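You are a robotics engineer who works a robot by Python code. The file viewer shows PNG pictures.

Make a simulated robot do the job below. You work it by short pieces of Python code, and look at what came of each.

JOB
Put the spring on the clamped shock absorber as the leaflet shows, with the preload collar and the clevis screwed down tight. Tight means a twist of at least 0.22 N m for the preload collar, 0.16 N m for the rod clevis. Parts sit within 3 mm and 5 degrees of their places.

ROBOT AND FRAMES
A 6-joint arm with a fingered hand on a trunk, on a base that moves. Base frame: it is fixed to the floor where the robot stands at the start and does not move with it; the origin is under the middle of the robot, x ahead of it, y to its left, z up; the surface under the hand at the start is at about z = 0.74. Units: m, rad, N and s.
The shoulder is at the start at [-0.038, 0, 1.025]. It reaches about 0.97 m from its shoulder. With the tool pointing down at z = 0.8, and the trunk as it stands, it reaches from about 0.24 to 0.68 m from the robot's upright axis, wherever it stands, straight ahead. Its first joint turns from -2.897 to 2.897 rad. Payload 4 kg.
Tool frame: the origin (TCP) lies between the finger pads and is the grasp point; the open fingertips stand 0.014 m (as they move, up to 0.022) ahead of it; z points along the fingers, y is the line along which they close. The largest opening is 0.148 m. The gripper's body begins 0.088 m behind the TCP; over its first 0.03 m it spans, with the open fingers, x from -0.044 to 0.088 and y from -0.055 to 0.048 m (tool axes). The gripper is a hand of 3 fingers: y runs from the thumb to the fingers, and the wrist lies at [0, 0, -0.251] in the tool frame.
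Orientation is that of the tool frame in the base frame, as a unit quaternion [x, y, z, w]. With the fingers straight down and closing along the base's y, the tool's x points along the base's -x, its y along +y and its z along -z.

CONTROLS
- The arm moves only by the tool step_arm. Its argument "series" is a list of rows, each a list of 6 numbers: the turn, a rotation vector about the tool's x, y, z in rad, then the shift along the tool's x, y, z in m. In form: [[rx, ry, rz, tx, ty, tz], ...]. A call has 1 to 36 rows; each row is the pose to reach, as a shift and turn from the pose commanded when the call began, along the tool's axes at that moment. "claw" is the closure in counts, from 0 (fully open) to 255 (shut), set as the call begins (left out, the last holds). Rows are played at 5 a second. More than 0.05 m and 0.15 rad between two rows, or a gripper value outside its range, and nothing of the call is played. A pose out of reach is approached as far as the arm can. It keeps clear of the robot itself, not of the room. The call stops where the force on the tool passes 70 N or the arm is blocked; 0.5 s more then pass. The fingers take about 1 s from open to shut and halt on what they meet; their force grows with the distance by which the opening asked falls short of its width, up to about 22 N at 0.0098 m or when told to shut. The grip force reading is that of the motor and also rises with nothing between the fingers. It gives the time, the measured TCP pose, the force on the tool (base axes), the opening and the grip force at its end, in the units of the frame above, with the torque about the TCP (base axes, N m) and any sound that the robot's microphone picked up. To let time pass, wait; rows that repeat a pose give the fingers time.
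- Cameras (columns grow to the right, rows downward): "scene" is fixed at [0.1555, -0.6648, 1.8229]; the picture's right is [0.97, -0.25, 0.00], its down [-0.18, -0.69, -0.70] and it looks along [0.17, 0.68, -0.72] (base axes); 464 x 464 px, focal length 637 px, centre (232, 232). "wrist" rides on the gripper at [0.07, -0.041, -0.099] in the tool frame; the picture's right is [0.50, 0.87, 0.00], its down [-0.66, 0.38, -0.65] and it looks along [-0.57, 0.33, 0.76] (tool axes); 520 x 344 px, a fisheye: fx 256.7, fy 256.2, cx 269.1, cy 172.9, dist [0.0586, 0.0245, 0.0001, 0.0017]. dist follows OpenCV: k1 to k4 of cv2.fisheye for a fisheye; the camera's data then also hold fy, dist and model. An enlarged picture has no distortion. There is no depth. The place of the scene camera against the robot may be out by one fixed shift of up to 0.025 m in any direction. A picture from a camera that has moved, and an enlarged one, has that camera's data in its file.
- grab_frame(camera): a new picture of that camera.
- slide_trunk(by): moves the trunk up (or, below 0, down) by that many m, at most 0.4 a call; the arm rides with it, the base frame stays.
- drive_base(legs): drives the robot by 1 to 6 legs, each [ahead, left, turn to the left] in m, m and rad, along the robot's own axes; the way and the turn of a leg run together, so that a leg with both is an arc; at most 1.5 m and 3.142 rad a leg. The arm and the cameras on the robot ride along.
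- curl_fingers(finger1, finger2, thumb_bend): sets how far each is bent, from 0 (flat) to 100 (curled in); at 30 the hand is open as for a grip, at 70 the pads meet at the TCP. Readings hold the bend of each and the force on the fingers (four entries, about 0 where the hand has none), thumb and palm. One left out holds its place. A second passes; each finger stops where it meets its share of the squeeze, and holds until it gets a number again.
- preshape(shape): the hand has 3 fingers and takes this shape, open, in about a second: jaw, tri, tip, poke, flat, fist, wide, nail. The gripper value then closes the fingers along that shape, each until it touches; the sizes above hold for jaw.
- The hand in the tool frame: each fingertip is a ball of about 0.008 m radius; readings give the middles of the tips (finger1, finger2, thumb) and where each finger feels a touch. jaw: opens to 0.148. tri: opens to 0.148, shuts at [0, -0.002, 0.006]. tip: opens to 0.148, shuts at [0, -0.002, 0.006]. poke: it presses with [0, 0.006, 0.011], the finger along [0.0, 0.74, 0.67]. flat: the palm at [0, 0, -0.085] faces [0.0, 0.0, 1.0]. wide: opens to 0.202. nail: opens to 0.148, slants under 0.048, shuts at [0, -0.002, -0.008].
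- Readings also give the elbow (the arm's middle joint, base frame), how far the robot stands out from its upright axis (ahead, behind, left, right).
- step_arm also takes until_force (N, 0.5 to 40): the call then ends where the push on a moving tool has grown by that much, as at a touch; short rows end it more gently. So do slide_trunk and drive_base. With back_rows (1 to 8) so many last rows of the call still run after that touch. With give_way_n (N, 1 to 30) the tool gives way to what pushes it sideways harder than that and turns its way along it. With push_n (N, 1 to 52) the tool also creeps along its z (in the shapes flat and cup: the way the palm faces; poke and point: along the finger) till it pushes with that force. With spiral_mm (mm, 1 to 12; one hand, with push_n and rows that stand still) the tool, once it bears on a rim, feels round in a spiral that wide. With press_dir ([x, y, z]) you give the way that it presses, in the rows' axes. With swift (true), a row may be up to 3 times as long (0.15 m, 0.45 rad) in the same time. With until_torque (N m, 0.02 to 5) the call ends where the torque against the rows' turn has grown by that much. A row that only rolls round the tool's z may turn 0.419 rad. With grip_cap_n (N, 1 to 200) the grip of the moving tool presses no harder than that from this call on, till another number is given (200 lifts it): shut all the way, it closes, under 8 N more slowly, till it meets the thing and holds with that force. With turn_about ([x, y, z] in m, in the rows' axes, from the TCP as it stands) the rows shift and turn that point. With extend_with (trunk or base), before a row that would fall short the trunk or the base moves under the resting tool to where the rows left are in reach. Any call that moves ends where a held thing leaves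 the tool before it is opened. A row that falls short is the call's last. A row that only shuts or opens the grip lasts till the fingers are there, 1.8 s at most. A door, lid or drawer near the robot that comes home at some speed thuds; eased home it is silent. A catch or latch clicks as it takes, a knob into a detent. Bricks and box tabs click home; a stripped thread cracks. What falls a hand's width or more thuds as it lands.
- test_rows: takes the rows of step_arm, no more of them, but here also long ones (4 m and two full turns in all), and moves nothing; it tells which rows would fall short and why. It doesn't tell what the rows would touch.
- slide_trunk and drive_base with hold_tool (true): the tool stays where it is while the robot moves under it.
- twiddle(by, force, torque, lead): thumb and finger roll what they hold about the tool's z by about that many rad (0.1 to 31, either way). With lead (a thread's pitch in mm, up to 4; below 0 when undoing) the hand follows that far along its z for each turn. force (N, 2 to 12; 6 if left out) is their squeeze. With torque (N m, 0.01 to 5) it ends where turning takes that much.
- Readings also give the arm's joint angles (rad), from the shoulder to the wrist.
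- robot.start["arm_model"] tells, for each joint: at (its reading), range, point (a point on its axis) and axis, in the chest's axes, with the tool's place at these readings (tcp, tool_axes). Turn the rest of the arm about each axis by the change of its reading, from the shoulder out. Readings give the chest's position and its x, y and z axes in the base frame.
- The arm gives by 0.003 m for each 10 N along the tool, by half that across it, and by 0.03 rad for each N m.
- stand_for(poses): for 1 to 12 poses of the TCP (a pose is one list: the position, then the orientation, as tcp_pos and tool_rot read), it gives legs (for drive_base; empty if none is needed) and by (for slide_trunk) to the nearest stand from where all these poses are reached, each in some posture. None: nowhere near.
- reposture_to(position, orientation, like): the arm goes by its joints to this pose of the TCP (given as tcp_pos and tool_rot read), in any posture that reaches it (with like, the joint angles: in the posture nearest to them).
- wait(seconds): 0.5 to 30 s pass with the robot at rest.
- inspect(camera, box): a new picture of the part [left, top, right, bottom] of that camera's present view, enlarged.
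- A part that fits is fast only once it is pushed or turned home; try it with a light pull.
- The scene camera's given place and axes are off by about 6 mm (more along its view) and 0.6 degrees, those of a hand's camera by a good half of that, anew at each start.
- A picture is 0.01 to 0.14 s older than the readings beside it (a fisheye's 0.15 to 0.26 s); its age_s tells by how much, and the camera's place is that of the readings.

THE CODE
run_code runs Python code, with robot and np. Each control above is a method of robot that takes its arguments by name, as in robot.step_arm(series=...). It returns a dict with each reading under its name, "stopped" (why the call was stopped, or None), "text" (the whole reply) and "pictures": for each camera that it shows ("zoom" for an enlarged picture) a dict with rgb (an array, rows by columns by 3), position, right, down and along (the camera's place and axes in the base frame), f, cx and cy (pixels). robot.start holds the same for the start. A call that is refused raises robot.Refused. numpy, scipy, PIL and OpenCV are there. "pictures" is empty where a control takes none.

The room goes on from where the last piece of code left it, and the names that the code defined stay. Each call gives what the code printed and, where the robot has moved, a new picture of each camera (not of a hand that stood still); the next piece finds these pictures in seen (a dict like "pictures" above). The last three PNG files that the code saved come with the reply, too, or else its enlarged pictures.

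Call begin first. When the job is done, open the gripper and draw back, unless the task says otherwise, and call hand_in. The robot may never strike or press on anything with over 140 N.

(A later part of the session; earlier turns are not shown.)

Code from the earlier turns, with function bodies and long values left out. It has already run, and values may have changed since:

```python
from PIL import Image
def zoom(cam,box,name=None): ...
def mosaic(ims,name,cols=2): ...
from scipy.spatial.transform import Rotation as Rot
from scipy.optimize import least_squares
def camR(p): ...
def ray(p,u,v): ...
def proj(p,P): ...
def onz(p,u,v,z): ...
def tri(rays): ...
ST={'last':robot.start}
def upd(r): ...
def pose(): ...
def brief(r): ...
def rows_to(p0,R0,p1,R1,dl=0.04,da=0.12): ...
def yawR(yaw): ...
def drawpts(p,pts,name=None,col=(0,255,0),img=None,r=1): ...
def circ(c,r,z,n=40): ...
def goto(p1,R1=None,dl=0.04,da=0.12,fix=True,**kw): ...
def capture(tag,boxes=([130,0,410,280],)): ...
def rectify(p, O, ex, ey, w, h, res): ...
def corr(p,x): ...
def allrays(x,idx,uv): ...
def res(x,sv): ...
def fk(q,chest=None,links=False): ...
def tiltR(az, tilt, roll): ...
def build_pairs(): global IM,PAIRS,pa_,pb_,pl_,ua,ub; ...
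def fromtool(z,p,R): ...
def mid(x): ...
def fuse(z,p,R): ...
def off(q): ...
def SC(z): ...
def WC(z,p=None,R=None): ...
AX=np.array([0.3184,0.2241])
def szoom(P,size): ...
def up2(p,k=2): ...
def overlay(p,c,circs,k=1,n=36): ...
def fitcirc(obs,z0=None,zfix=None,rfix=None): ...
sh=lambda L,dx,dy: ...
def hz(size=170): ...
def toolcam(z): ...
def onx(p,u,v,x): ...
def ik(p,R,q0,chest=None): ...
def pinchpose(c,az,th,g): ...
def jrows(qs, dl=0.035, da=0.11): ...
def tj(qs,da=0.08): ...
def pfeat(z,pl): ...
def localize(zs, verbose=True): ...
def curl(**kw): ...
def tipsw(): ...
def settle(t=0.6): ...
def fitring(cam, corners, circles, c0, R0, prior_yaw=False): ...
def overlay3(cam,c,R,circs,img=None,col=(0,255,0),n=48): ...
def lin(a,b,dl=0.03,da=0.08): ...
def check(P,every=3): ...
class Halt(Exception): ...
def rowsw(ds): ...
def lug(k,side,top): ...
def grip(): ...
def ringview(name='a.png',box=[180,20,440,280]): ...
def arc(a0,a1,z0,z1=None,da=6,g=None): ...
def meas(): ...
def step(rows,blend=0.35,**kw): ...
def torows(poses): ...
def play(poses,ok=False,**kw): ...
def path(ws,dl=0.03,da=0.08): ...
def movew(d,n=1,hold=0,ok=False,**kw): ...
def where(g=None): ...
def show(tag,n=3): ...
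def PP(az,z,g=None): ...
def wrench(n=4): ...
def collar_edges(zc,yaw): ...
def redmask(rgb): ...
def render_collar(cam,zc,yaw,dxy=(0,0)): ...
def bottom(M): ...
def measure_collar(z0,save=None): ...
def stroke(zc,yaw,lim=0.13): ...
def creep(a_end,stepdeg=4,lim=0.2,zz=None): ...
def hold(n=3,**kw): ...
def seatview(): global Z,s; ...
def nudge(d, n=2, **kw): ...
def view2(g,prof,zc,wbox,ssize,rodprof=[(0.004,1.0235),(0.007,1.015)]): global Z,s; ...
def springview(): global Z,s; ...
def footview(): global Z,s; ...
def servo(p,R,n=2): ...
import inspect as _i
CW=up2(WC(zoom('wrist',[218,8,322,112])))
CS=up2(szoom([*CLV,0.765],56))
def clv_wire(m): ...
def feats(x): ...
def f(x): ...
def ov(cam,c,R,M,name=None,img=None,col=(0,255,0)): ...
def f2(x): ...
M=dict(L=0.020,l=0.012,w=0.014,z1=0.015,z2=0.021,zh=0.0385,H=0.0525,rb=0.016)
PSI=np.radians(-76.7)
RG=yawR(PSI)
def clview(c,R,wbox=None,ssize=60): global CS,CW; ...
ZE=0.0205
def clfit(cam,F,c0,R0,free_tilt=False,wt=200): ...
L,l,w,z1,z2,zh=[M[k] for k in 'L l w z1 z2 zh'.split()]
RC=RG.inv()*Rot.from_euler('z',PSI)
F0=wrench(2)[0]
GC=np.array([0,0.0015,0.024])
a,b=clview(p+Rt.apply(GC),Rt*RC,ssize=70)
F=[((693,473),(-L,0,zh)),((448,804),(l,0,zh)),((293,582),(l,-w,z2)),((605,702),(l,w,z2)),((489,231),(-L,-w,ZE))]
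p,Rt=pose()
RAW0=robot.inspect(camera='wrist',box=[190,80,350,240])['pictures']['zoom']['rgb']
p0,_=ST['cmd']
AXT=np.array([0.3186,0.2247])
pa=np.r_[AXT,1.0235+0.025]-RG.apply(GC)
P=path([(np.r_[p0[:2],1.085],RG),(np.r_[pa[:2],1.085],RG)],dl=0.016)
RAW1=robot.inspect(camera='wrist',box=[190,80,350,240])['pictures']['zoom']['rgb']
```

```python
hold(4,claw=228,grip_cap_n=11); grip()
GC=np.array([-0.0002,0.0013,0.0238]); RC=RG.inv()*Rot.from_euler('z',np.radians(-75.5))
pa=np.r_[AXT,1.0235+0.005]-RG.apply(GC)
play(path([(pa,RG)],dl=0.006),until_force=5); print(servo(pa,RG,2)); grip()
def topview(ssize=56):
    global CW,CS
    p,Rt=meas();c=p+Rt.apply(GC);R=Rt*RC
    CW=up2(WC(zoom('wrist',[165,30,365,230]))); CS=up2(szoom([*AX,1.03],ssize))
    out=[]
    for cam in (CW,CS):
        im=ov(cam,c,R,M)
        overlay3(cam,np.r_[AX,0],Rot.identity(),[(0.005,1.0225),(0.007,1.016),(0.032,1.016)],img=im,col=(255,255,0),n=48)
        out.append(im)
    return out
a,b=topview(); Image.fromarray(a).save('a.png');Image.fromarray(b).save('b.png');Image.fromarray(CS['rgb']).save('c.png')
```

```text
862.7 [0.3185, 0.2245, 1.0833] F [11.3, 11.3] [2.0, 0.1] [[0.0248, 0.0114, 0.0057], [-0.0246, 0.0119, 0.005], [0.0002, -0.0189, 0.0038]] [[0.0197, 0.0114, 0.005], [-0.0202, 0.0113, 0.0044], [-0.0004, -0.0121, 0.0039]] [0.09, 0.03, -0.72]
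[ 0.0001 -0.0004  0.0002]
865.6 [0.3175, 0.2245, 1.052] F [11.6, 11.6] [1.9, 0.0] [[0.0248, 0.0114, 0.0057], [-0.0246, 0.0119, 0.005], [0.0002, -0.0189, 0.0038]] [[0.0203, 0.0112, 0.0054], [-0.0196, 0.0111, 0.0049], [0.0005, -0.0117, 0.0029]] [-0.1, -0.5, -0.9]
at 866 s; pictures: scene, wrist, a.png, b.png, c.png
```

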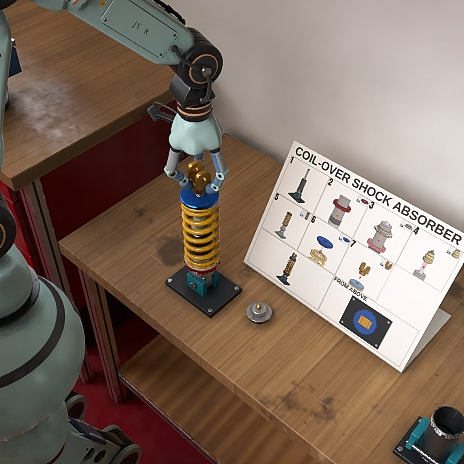

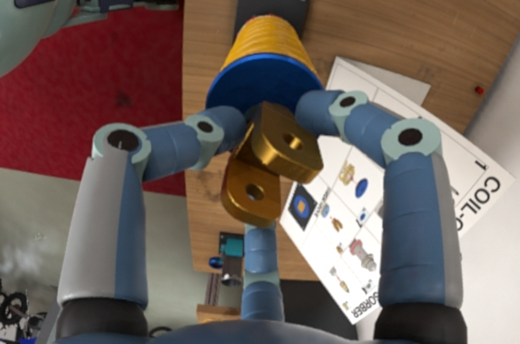

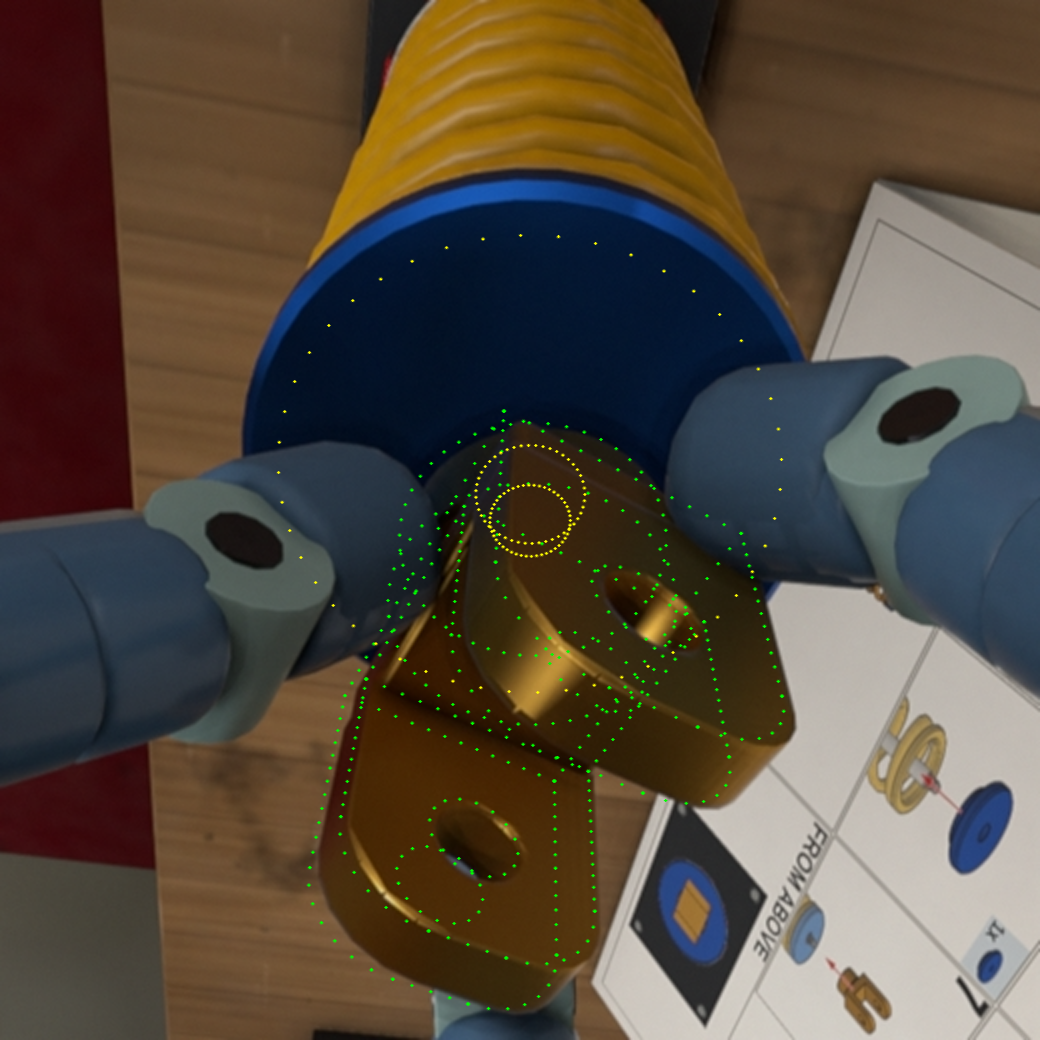

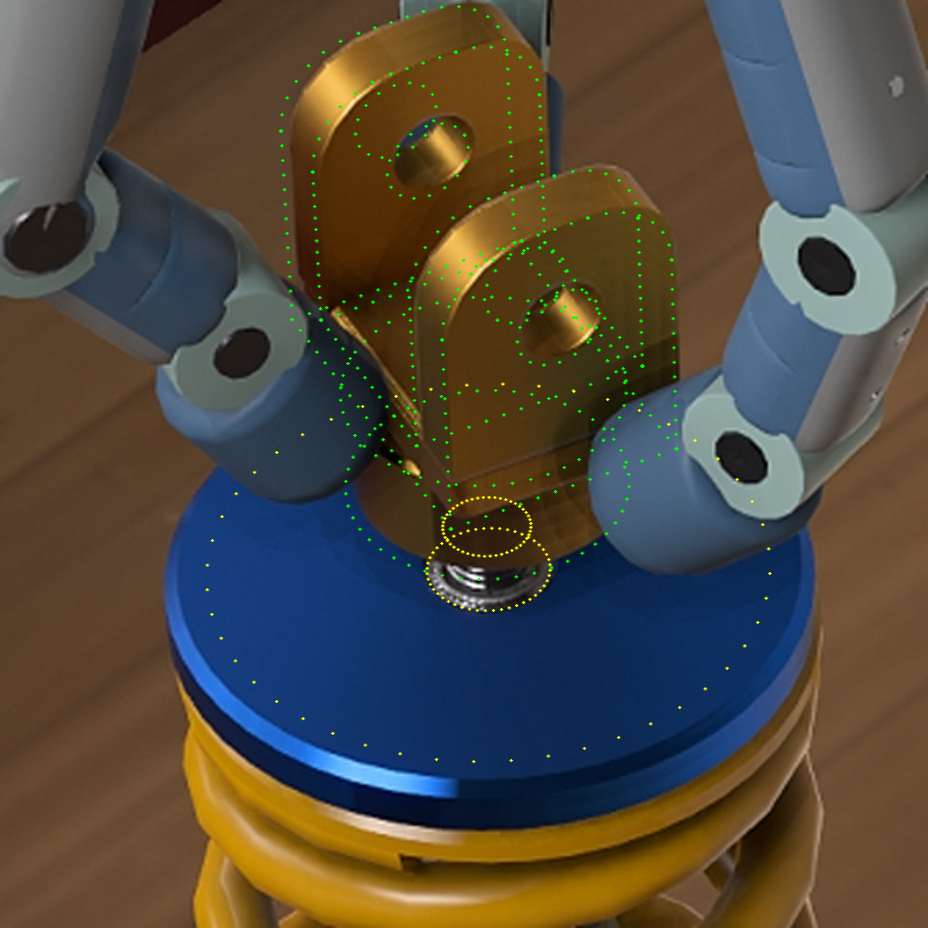

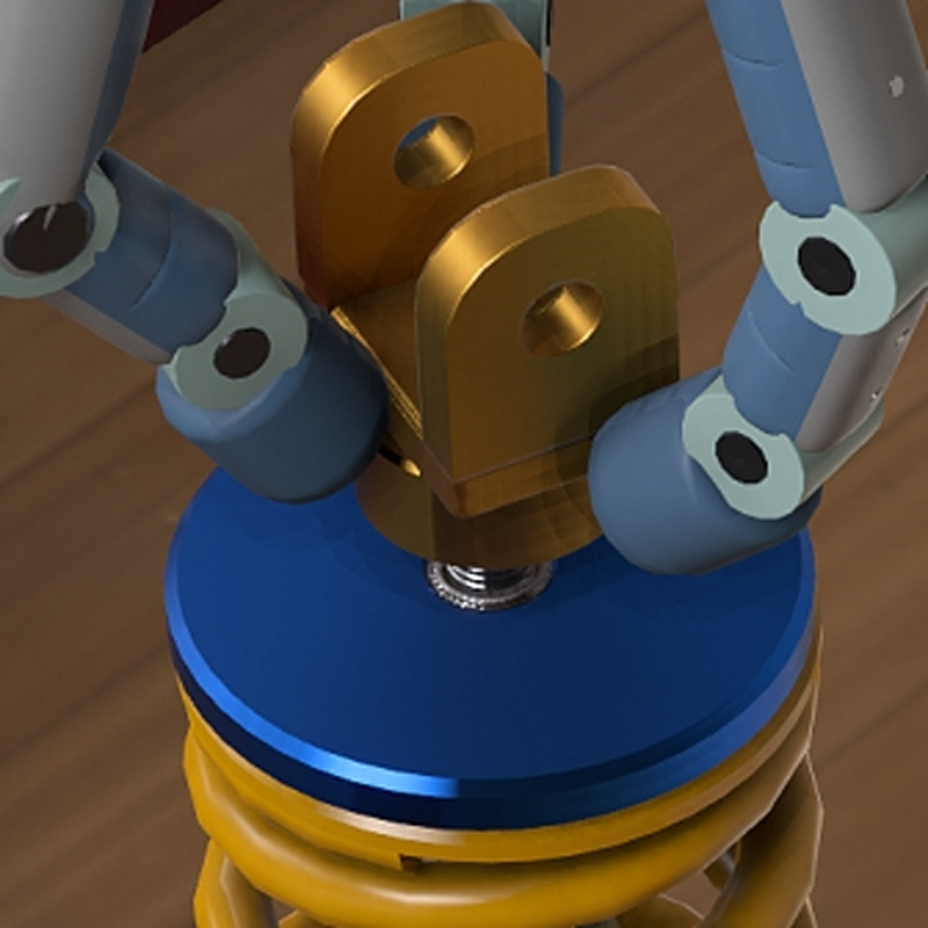

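```python
FS=[((562,318),(L,0,zh)),((434,151),(-l,0,zh)),((455,481),(L,-w,ZE)),((457,519),(L,-w,z1)),((330,308),(-l,-w,z2))]
FW=[((655,612),(-L,0,zh)),((481,843),(l,0,zh)),((378,685),(l,-w,z2)),((591,773),(l,w,z2)),((512,444),(-L,-w,ZE))]
p,Rt=meas();c0=p+Rt.apply(GC);R0=Rt*RC
print('model',c0,np.degrees(R0.as_euler('xyz')),R0.apply([0,0,1]))
for cam,F in ((CS,FS),(CW,FW)):
    c,R,e=clfit(cam,F,c0,R0,True); print(c,R.apply([0,0,1]),np.degrees(R.as_euler('xyz'))[2],e)
def joint(FS,FW,c0,R0):
    def fn(x):
        R=Rot.from_rotvec(x[3:6])*R0;c=c0+x[:3];o=[]
        for uv,X in FS:o+=list(proj(CS,c+R.apply(X))[0]-uv)
        for uv,X in FW:o+=list(proj(CW,c+x[6:9]+R.apply(X))[0]-uv)
        return np.r_[o,x[6:9]/0.0003]
    s=least_squares(fn,np.zeros(9),x_scale=[.001]*3+[.03]*3+[.001]*3)
    return c0+s.x[:3],Rot.from_rotvec(s.x[3:6])*R0,s.x[6:9],np.round(s.fun,1)
c,R,dw,e=joint(FS,FW,c0,R0);print('joint',c,R.apply([0,0,1]),np.degrees(R.as_euler('xyz'))[2],dw,e)
a=ov(CW,c+dw,R,M);b=ov(CS,c,R,M)
for cam,im,n in ((CW,a,'a.png'),(CS,b,'b.png')):
    overlay3(cam,np.r_[AX,0],Rot.identity(),[(0.007,1.016),(0.035,1.016),(0.037,1.014),(0.037,1.009)],img=im,col=(255,255,0),n=72);Image.fromarray(im).save(n)
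```

```text
model [0.3187 0.2243 1.0287] [  0.1104   0.0781 -75.3978] [-0.0015 -0.0018  1.    ]
[0.3207 0.2282 1.0269] [-0.0179 -0.0114  0.9998] -75.98745922622533 [-0.1  0.3  0.3 -0.6 -0.2  0.4  0.2 -0.9 -0.3  0.7  0.  -0. ]
[0.3198 0.2239 1.0282] [0.0089 0.0057 0.9999] -75.87968327924688 [-1.   0.6  2.5 -2.  -4.2 -1.1  1.9  1.7  0.9  0.8 -0.   0. ]
joint [0.3197 0.2249 1.0294] [-0.0006 -0.0008  1.    ] -75.80678291212162 [ 0.0001 -0.0004 -0.0004] [ 2.2 -0.4  1.4 -0.2 -0.6  0.2 -0.9 -0.4 -1.8  1.4 -1.4  0.6  1.3 -1.  -4.1 -1.7  3.4  3.2  1.5 -0.9  0.3 -1.5 -1.5]
at 866 s; pictures: a.png, b.png
```

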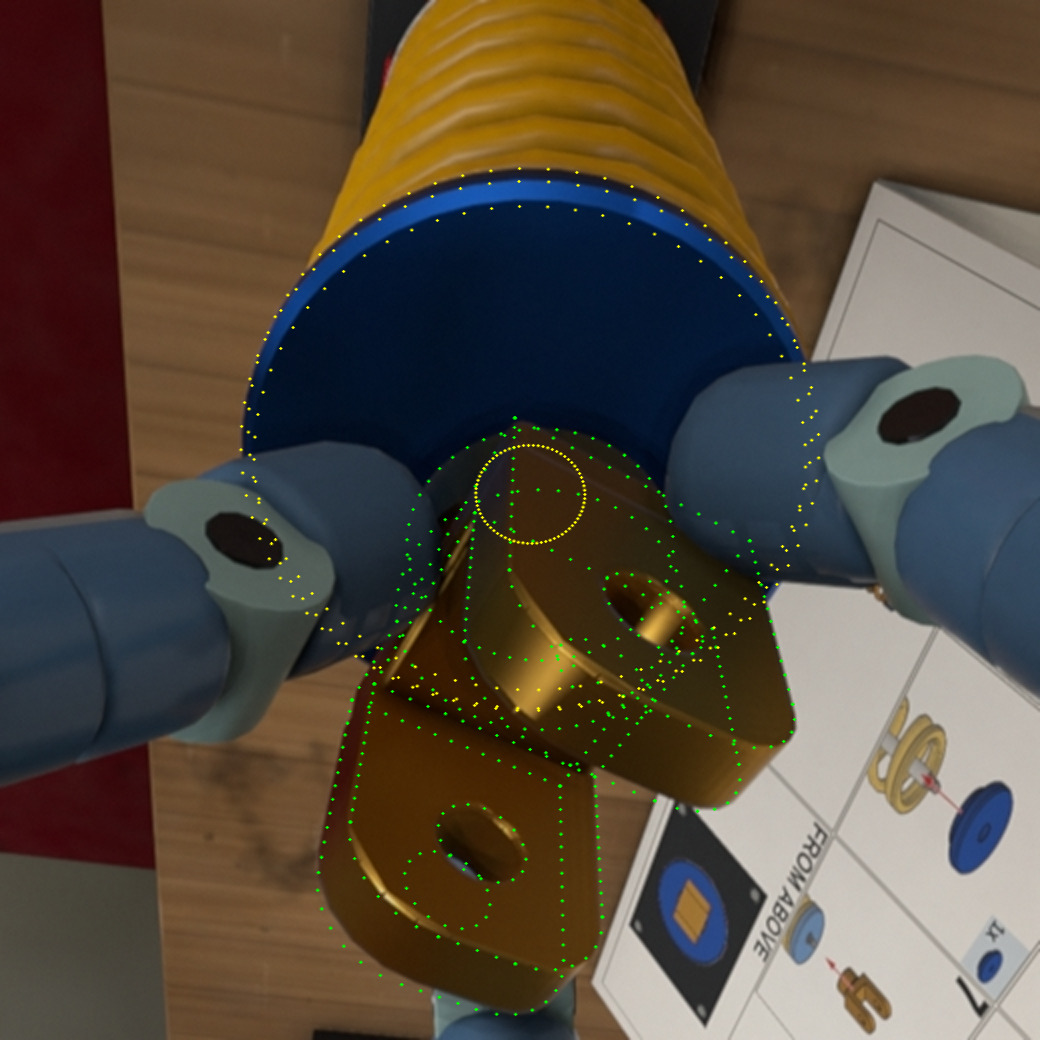

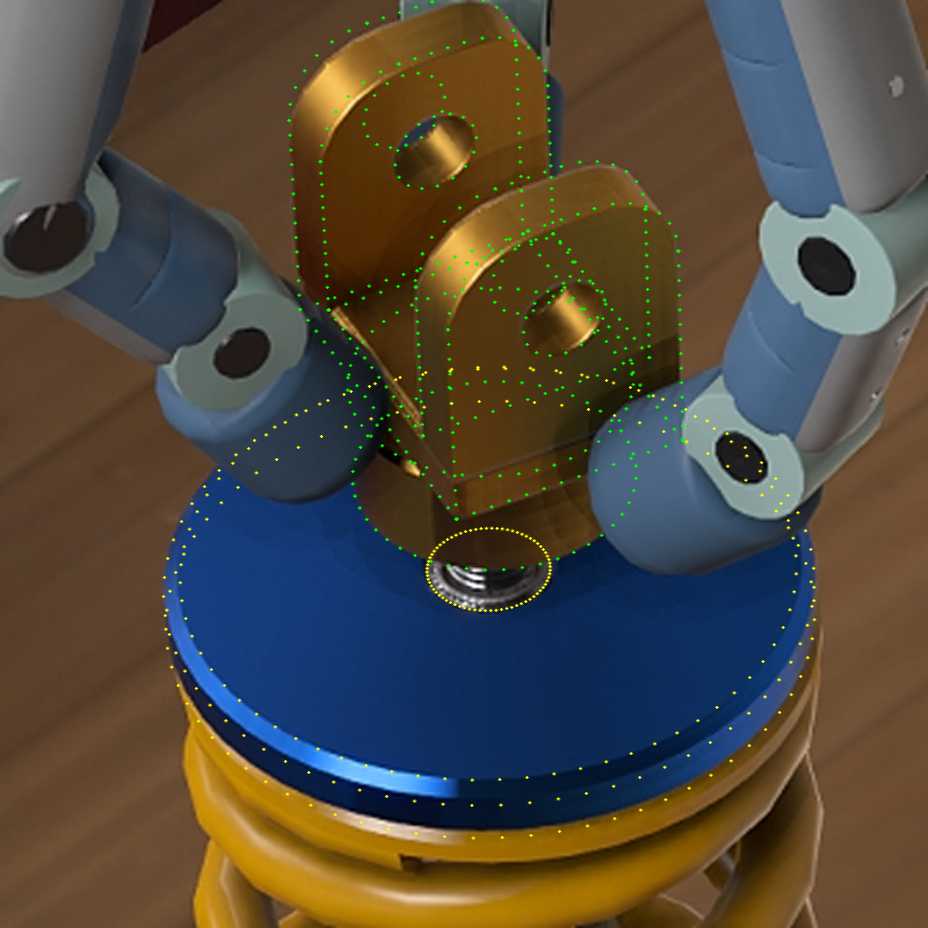

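```python
p,Rt=pose(); GC=Rt.inv().apply(c+dw-p); RC=Rt.inv()*R; print(GC)
nudge([-0.0011,-0.001,-0.003],3); grip()
p,Rt=pose(); c=p+Rt.apply(GC); R=Rt*RC; print(c, meas()[0]+Rt.apply(GC))
CW=up2(WC(zoom('wrist',[165,30,365,230]))); CS=up2(szoom([*AX,1.03],56))
a=ov(CW,c,R,M);b=ov(CS,c,R,M)
for cam,im,n in ((CW,a,'a.png'),(CS,b,'b.png')):
    overlay3(cam,np.r_[AX,0],Rot.identity(),[(0.007,1.016),(0.035,1.016),(0.037,1.014)],img=im,col=(255,255,0),n=72);Image.fromarray(im).save(n)
Image.fromarray(CS['rgb']).save('c.png')
```

```text
[-0.0006  0.0021  0.0231]
866.6 [0.3161, 0.2235, 1.0491] F [11.5, 11.5] [1.2, 0.0] [[0.0248, 0.0114, 0.0057], [-0.0246, 0.0119, 0.005], [0.0, -0.0189, 0.0031]] [[0.0196, 0.0115, 0.0054], [-0.0195, 0.0114, 0.0053], [-0.0002, -0.0121, 0.0033]] [0.3, 0.2, -0.9]
[0.3184 0.2235 1.026 ] [0.3184 0.2228 1.0264]
at 867 s; pictures: scene, wrist, a.png, b.png, c.png
```

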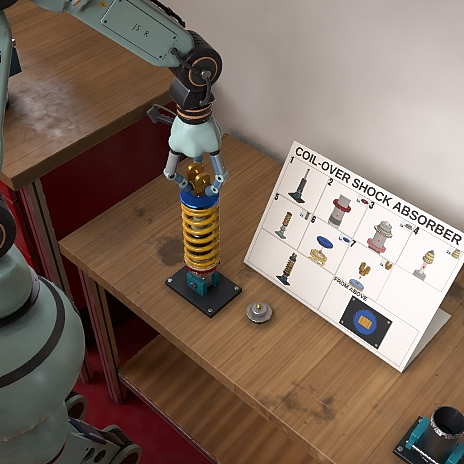

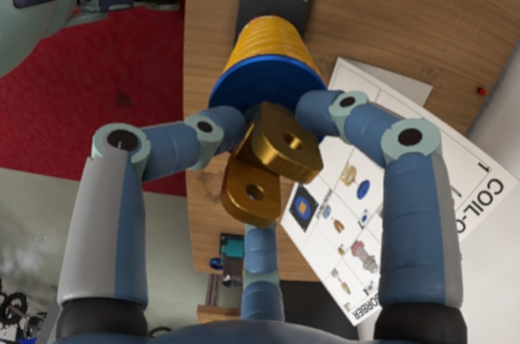

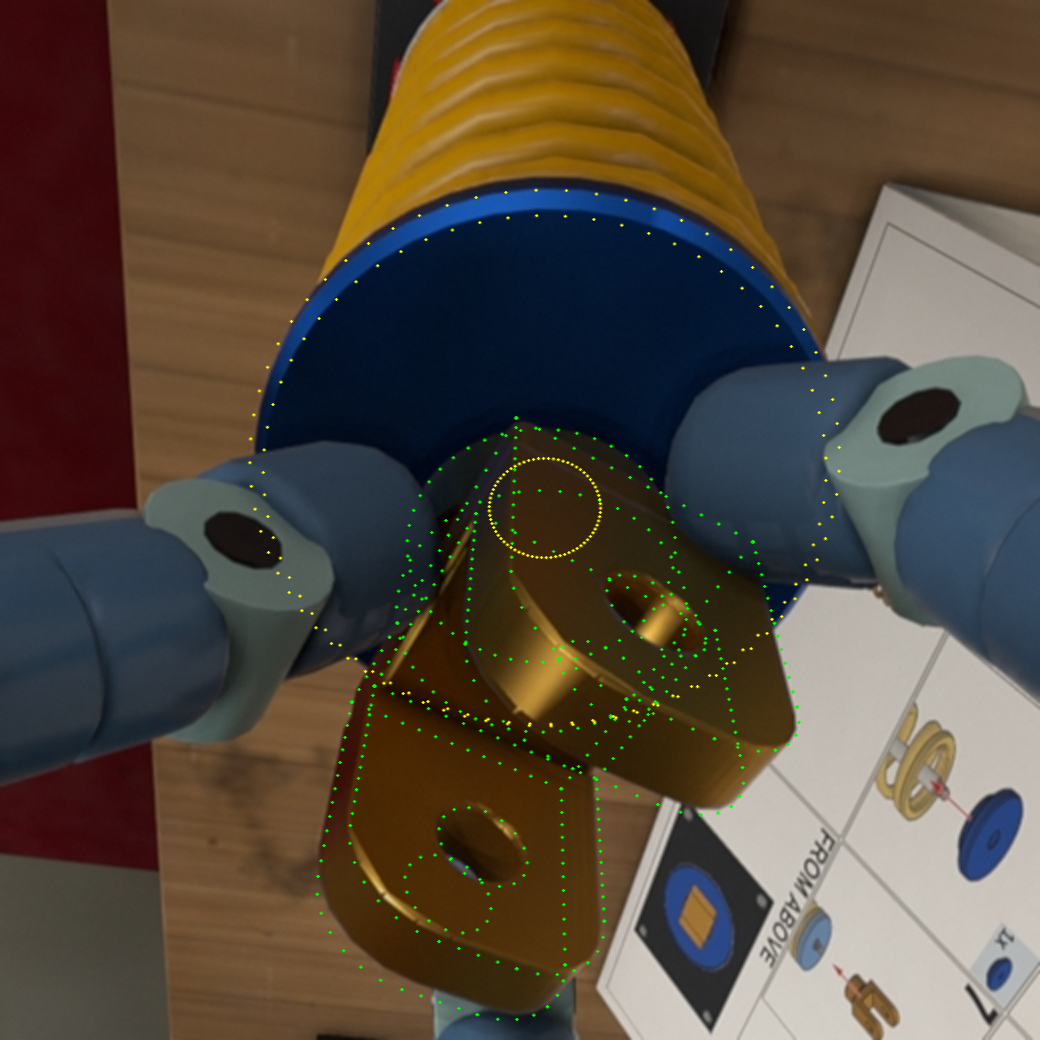

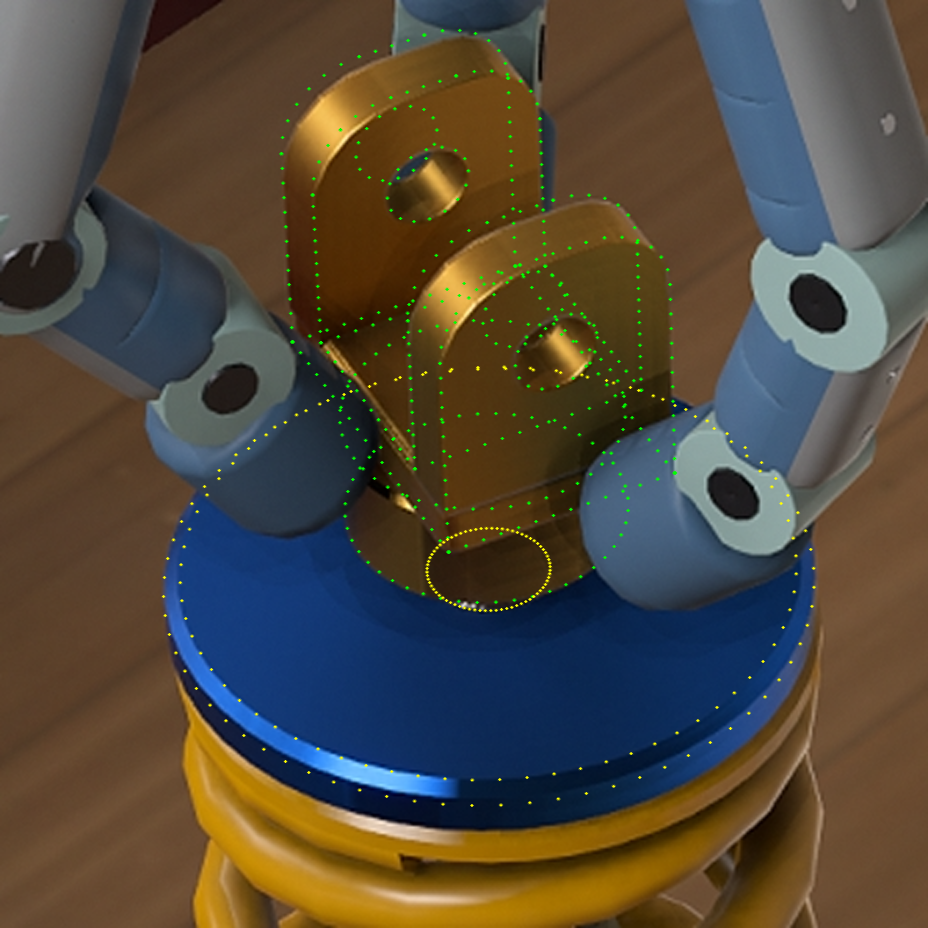

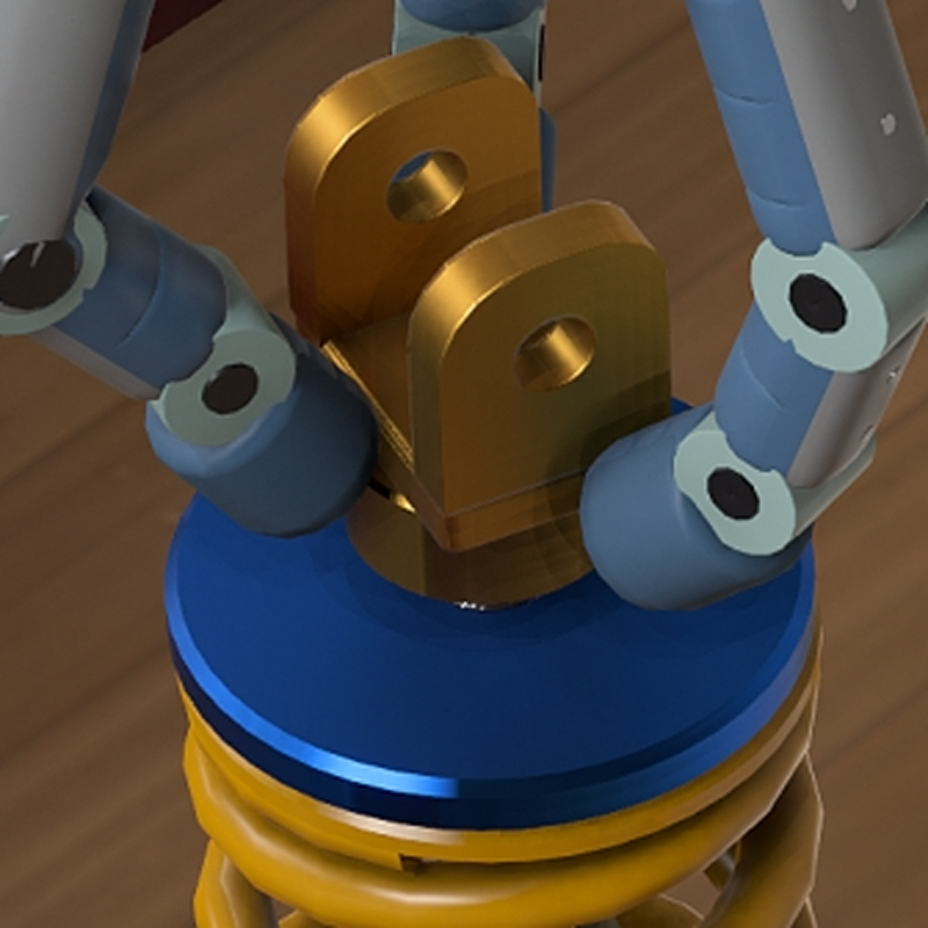

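```python
nudge([0.0001,0.0004,-0.001],2)
def rep(tag,n=2):
    F,T,tz=wrench(n);r=ST['last'];p,Rt=meas()
    print(tag,'F',np.round(F,1),'T',np.round(T,2),'tz %.3f'%tz,'fing',r['finger forces'][:2],r['finger forces'][4],'bot',np.round((p+Rt.apply(GC)-np.r_[AX,1.016])*1000,1),'j7',r['joint angles'][-1],r.get('sound',''))
    return F,T,tz
rep('start')
for i in range(12):
    nudge([0,0,-0.0005],1); F,T,tz=rep('%d'%i,1)
    if F[2]>1.0: break
```

```text
start F [-0.2  0.  -1. ] T [-0.01  0.    0.01] tz 0.010 fing [11.7, 11.6] 1.3 bot [-0.1 -0.5 10.3] j7 0.031 
0 F [ 0.2  0.3 -1. ] T [0.01 0.01 0.03] tz 0.030 fing [11.7, 11.6] 1.0 bot [-0.6 -0.7  9.6] j7 0.031 
1 F [-0.4  0.1 -1. ] T [-0.02  0.    0.  ] tz -0.001 fing [11.7, 11.7] 1.0 bot [-0.6 -0.7  9.6] j7 0.031 
2 F [ 0.1  0.  -1.2] T [-0.01  0.03  0.  ] tz 0.000 fing [11.5, 11.7] 0.8 bot [ 0.3 -0.9  8.1] j7 0.031 
3 F [ 1.4 -1.  -0.7] T [-0.02  0.    0.  ] tz 0.004 fing [11.4, 12.6] 0.7 bot [ 0.2 -0.9  8. ] j7 0.031 
4 F [ 2.4 -1.   0.2] T [0.02 0.   0.01] tz 0.015 fing [11.5, 12.5] 0.7 bot [ 0.2 -0.9  8. ] j7 0.031 
5 F [ 0.6 -2.1  1.8] T [-0.04  0.   -0.01] tz -0.005 fing [11.4, 13.3] 1.2 bot [-0.1 -0.4  7.2] j7 0.035
at 875 s; pictures: scene, wrist
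```

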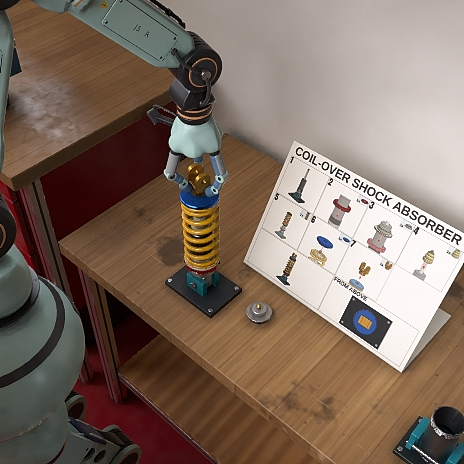

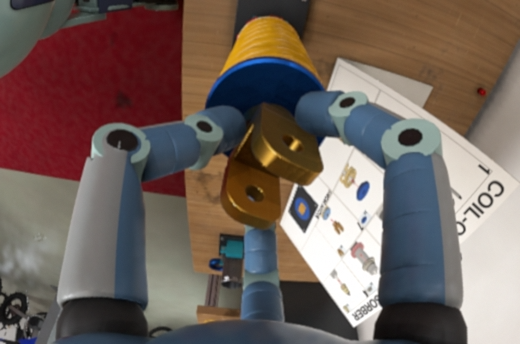

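```python
rep('now',4); grip()
def look():
    global CW,CS
    p,Rt=pose(); c=p+Rt.apply(GC); R=Rt*RC
    CW=up2(WC(zoom('wrist',[165,30,365,230]))); CS=up2(szoom([*AX,1.03],56))
    a=ov(CW,c,R,M);b=ov(CS,np.r_[AX,c[2]],Rot.from_euler('z',R.as_euler('xyz')[2]),M)
    for cam,im,n in ((CW,a,'a.png'),(CS,b,'b.png')):
        overlay3(cam,np.r_[AX,0],Rot.identity(),[(0.035,1.016),(0.037,1.014)],img=im,col=(255,255,0),n=72);Image.fromarray(im).save(n)
    Image.fromarray(CS['rgb']).save('c.png'); print(c,np.degrees(R.as_euler('xyz')))
look()
```

```text
now F [ 0.5 -2.3  1.7] T [-0.02 -0.02 -0.04] tz -0.030 fing [11.2, 13.5] 1.2 bot [-0.1 -0.4  7.1] j7 0.033 
876.6 [0.3159, 0.2239, 1.0457] F [11.2, 13.5] [1.2, 0.0] [[0.0248, 0.0114, 0.0057], [-0.0265, 0.0104, 0.005], [-0.0003, -0.0186, 0.0036]] [[0.0187, 0.0108, 0.0041], [-0.021, 0.0104, 0.0052], [-0.0006, -0.0126, 0.0039]] [0.89, -2.42, 1.26]
[0.3182 0.2239 1.0226] [  0.1378   0.1045 -75.9676]
at 877 s; pictures: scene, wrist, a.png, b.png, c.png
```

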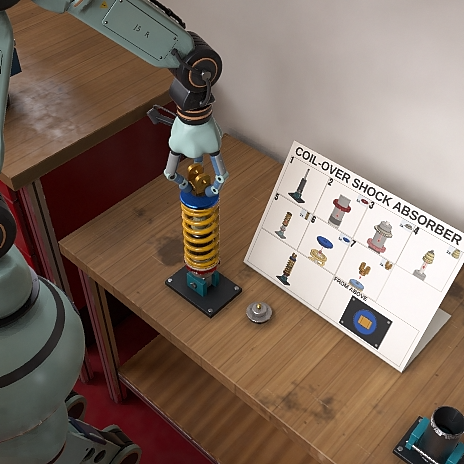

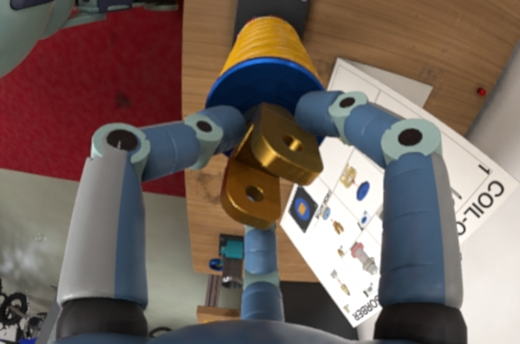

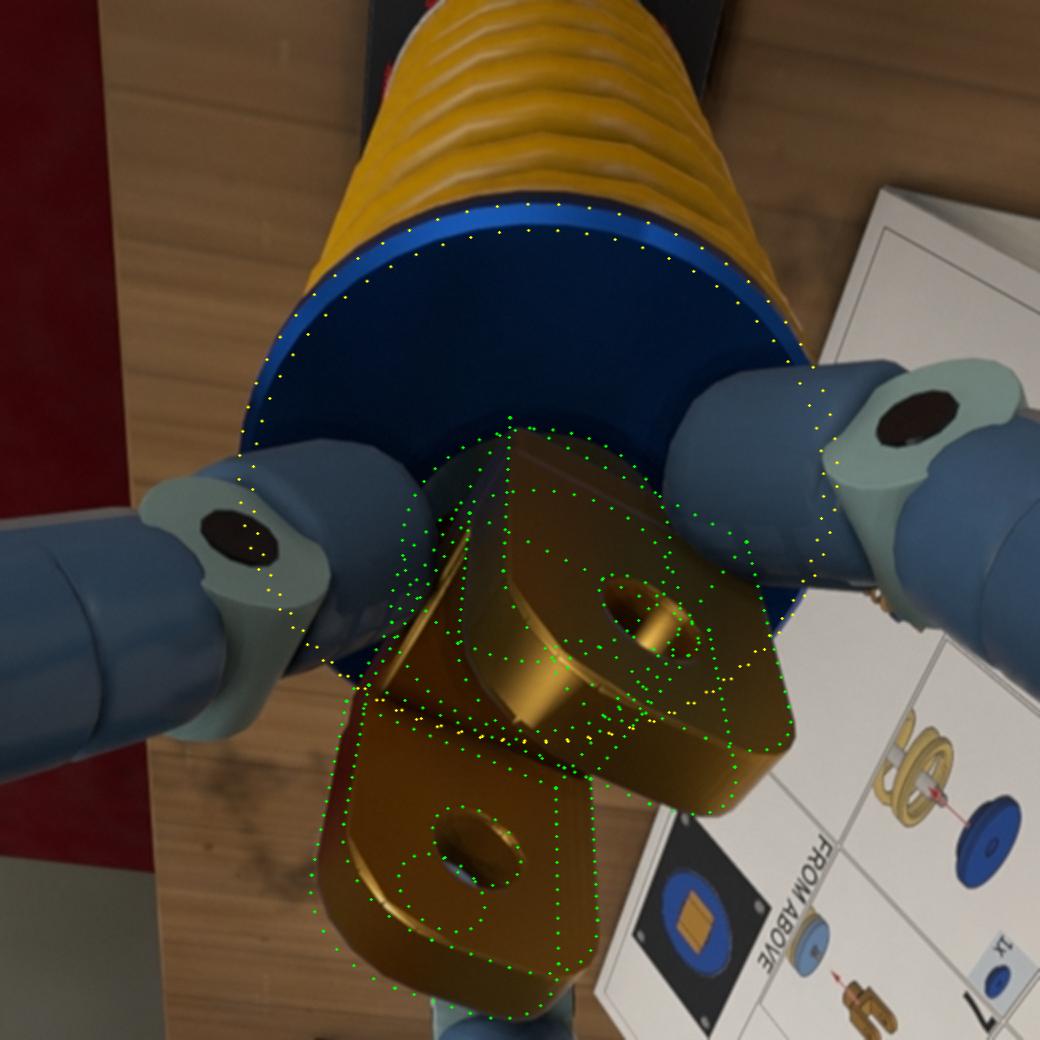

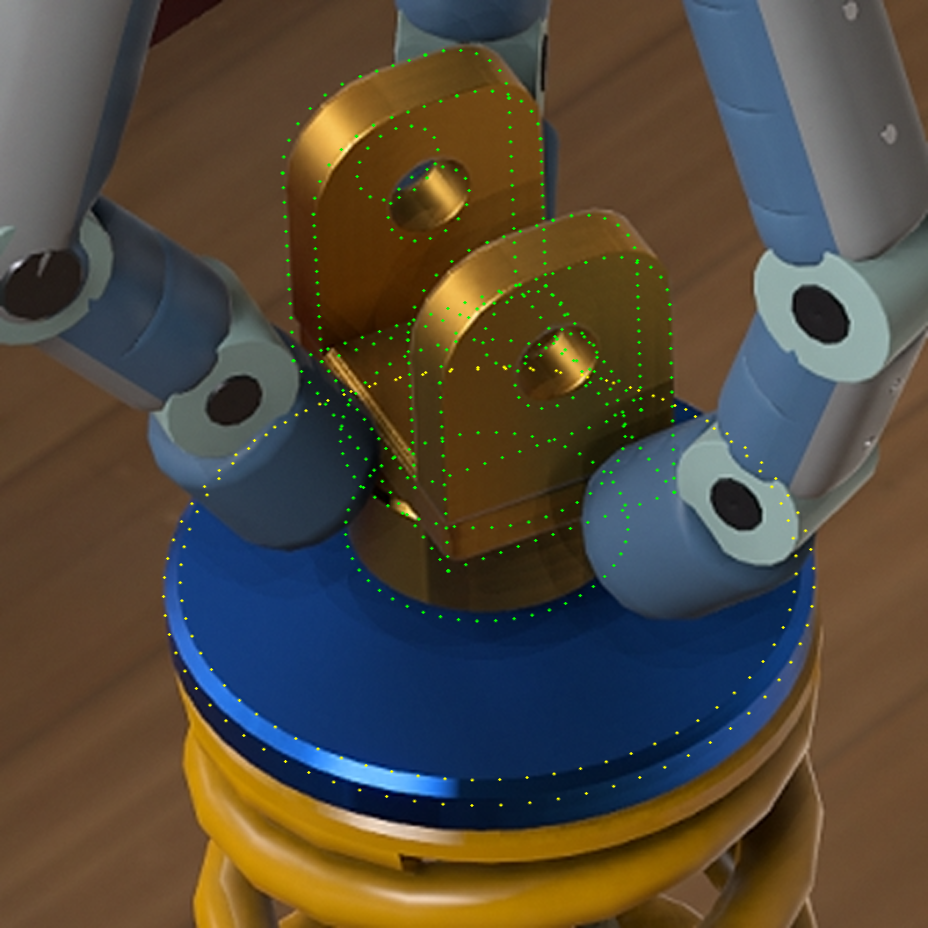

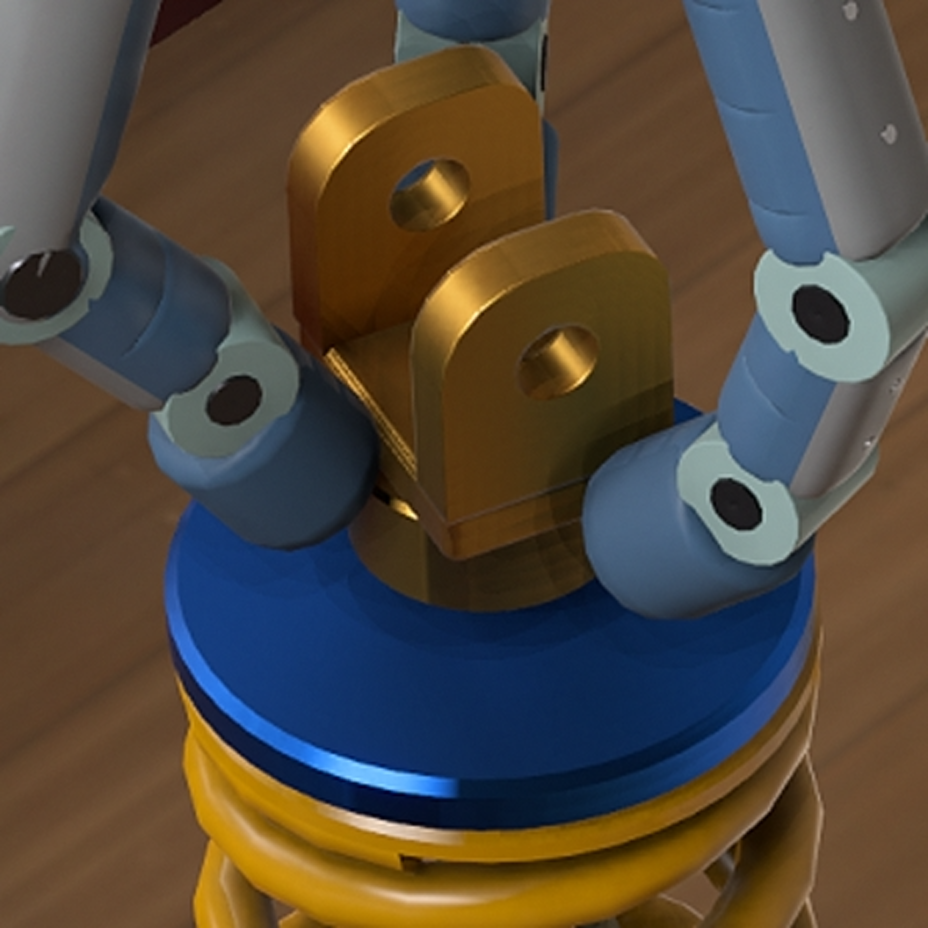

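```python
nudge([0.0002,-0.0008,0],2); rep('null',3)
for d in ([0.001,0,0],[-0.002,0,0],[0.001,0,0],[0,-0.001,0],[0,0.001,0]):
    nudge(d,2); rep(str(d),3)
```

```text
null F [0.8 1.  0.1] T [0.02 0.   0.02] tz 0.016 fing [12.1, 11.8] 0.8 bot [ 0.1 -1.1  8.2] j7 0.028 
[0.001, 0, 0] F [-1.3 -1.4  2.8] T [ 0.01 -0.01  0.  ] tz 0.001 fing [10.9, 12.2] 1.8 bot [ 0.4 -0.3  7.1] j7 0.031 
[-0.002, 0, 0] F [ 2.7 -0.7  2.3] T [ 0.05 -0.02 -0.01] tz -0.009 fing [11.6, 12.8] 0.8 bot [-0.9 -0.2  7.6] j7 0.03 
[0.001, 0, 0] F [1.4 0.  0.7] T [ 0.02 -0.01 -0.02] tz -0.015 fing [12.0, 12.3] 0.8 bot [-0.7 -0.3  7.7] j7 0.03 
[0, -0.001, 0] F [0.6 2.2 0.8] T [0.03 0.   0.03] tz 0.028 fing [12.6, 11.0] 0.8 bot [ 0.3 -1.4  7.7] j7 0.026 
[0, 0.001, 0] F [0.3 0.4 0.9] T [-0.    0.    0.01] tz 0.010 fing [11.9, 11.3] 0.9 bot [ 0.2 -1.2  7.8] j7 0.028
at 892 s; pictures: scene, wrist
```

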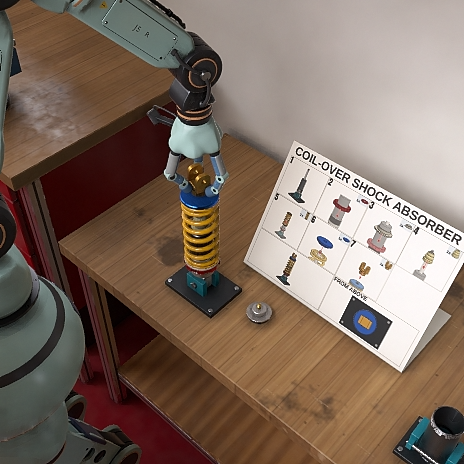

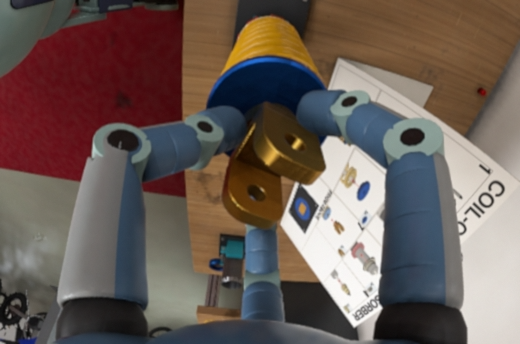

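```python
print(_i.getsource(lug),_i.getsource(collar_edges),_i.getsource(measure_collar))
s=up2(szoom([*AX,0.835],56)); Image.fromarray(s['rgb']).save('a.png'); SCOL=s
```

```text
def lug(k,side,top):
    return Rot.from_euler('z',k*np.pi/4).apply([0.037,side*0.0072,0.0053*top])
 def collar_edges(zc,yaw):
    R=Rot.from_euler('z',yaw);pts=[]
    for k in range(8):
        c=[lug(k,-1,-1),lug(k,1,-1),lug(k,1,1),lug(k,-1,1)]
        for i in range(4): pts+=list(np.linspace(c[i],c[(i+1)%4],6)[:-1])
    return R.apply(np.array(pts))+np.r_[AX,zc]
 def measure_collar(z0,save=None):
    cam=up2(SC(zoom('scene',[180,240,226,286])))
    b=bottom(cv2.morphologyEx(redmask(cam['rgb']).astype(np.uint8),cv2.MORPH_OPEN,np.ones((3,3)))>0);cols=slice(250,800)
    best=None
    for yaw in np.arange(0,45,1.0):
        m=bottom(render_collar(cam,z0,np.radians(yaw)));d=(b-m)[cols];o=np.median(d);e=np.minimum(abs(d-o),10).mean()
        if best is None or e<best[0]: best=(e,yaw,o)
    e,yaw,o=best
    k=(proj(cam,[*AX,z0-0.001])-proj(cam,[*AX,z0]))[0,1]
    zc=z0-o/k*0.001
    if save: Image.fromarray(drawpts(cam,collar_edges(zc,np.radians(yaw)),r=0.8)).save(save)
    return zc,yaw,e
at 892 s; pictures: a.png
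```

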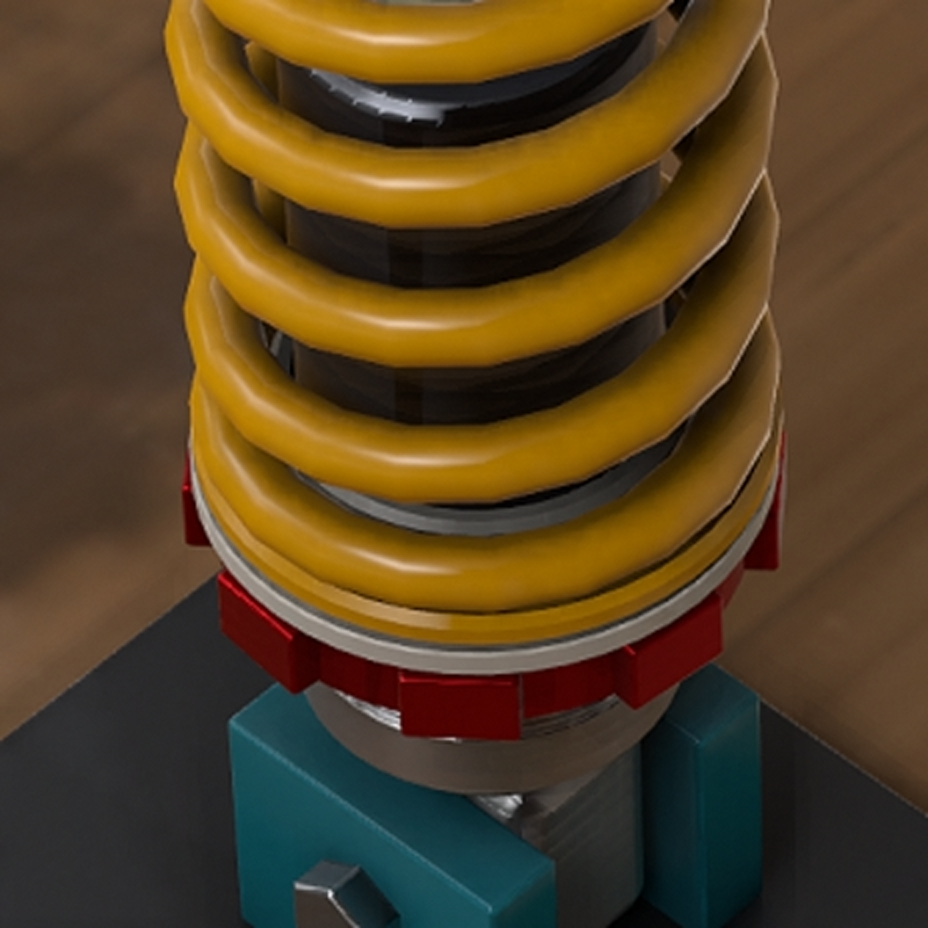

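```python
print(measure_collar(0.8334,'a.png'))
```

```text
(np.float64(0.8334), np.float64(28.0), np.float64(2.5927272727272728))
at 892 s; pictures: a.png
```

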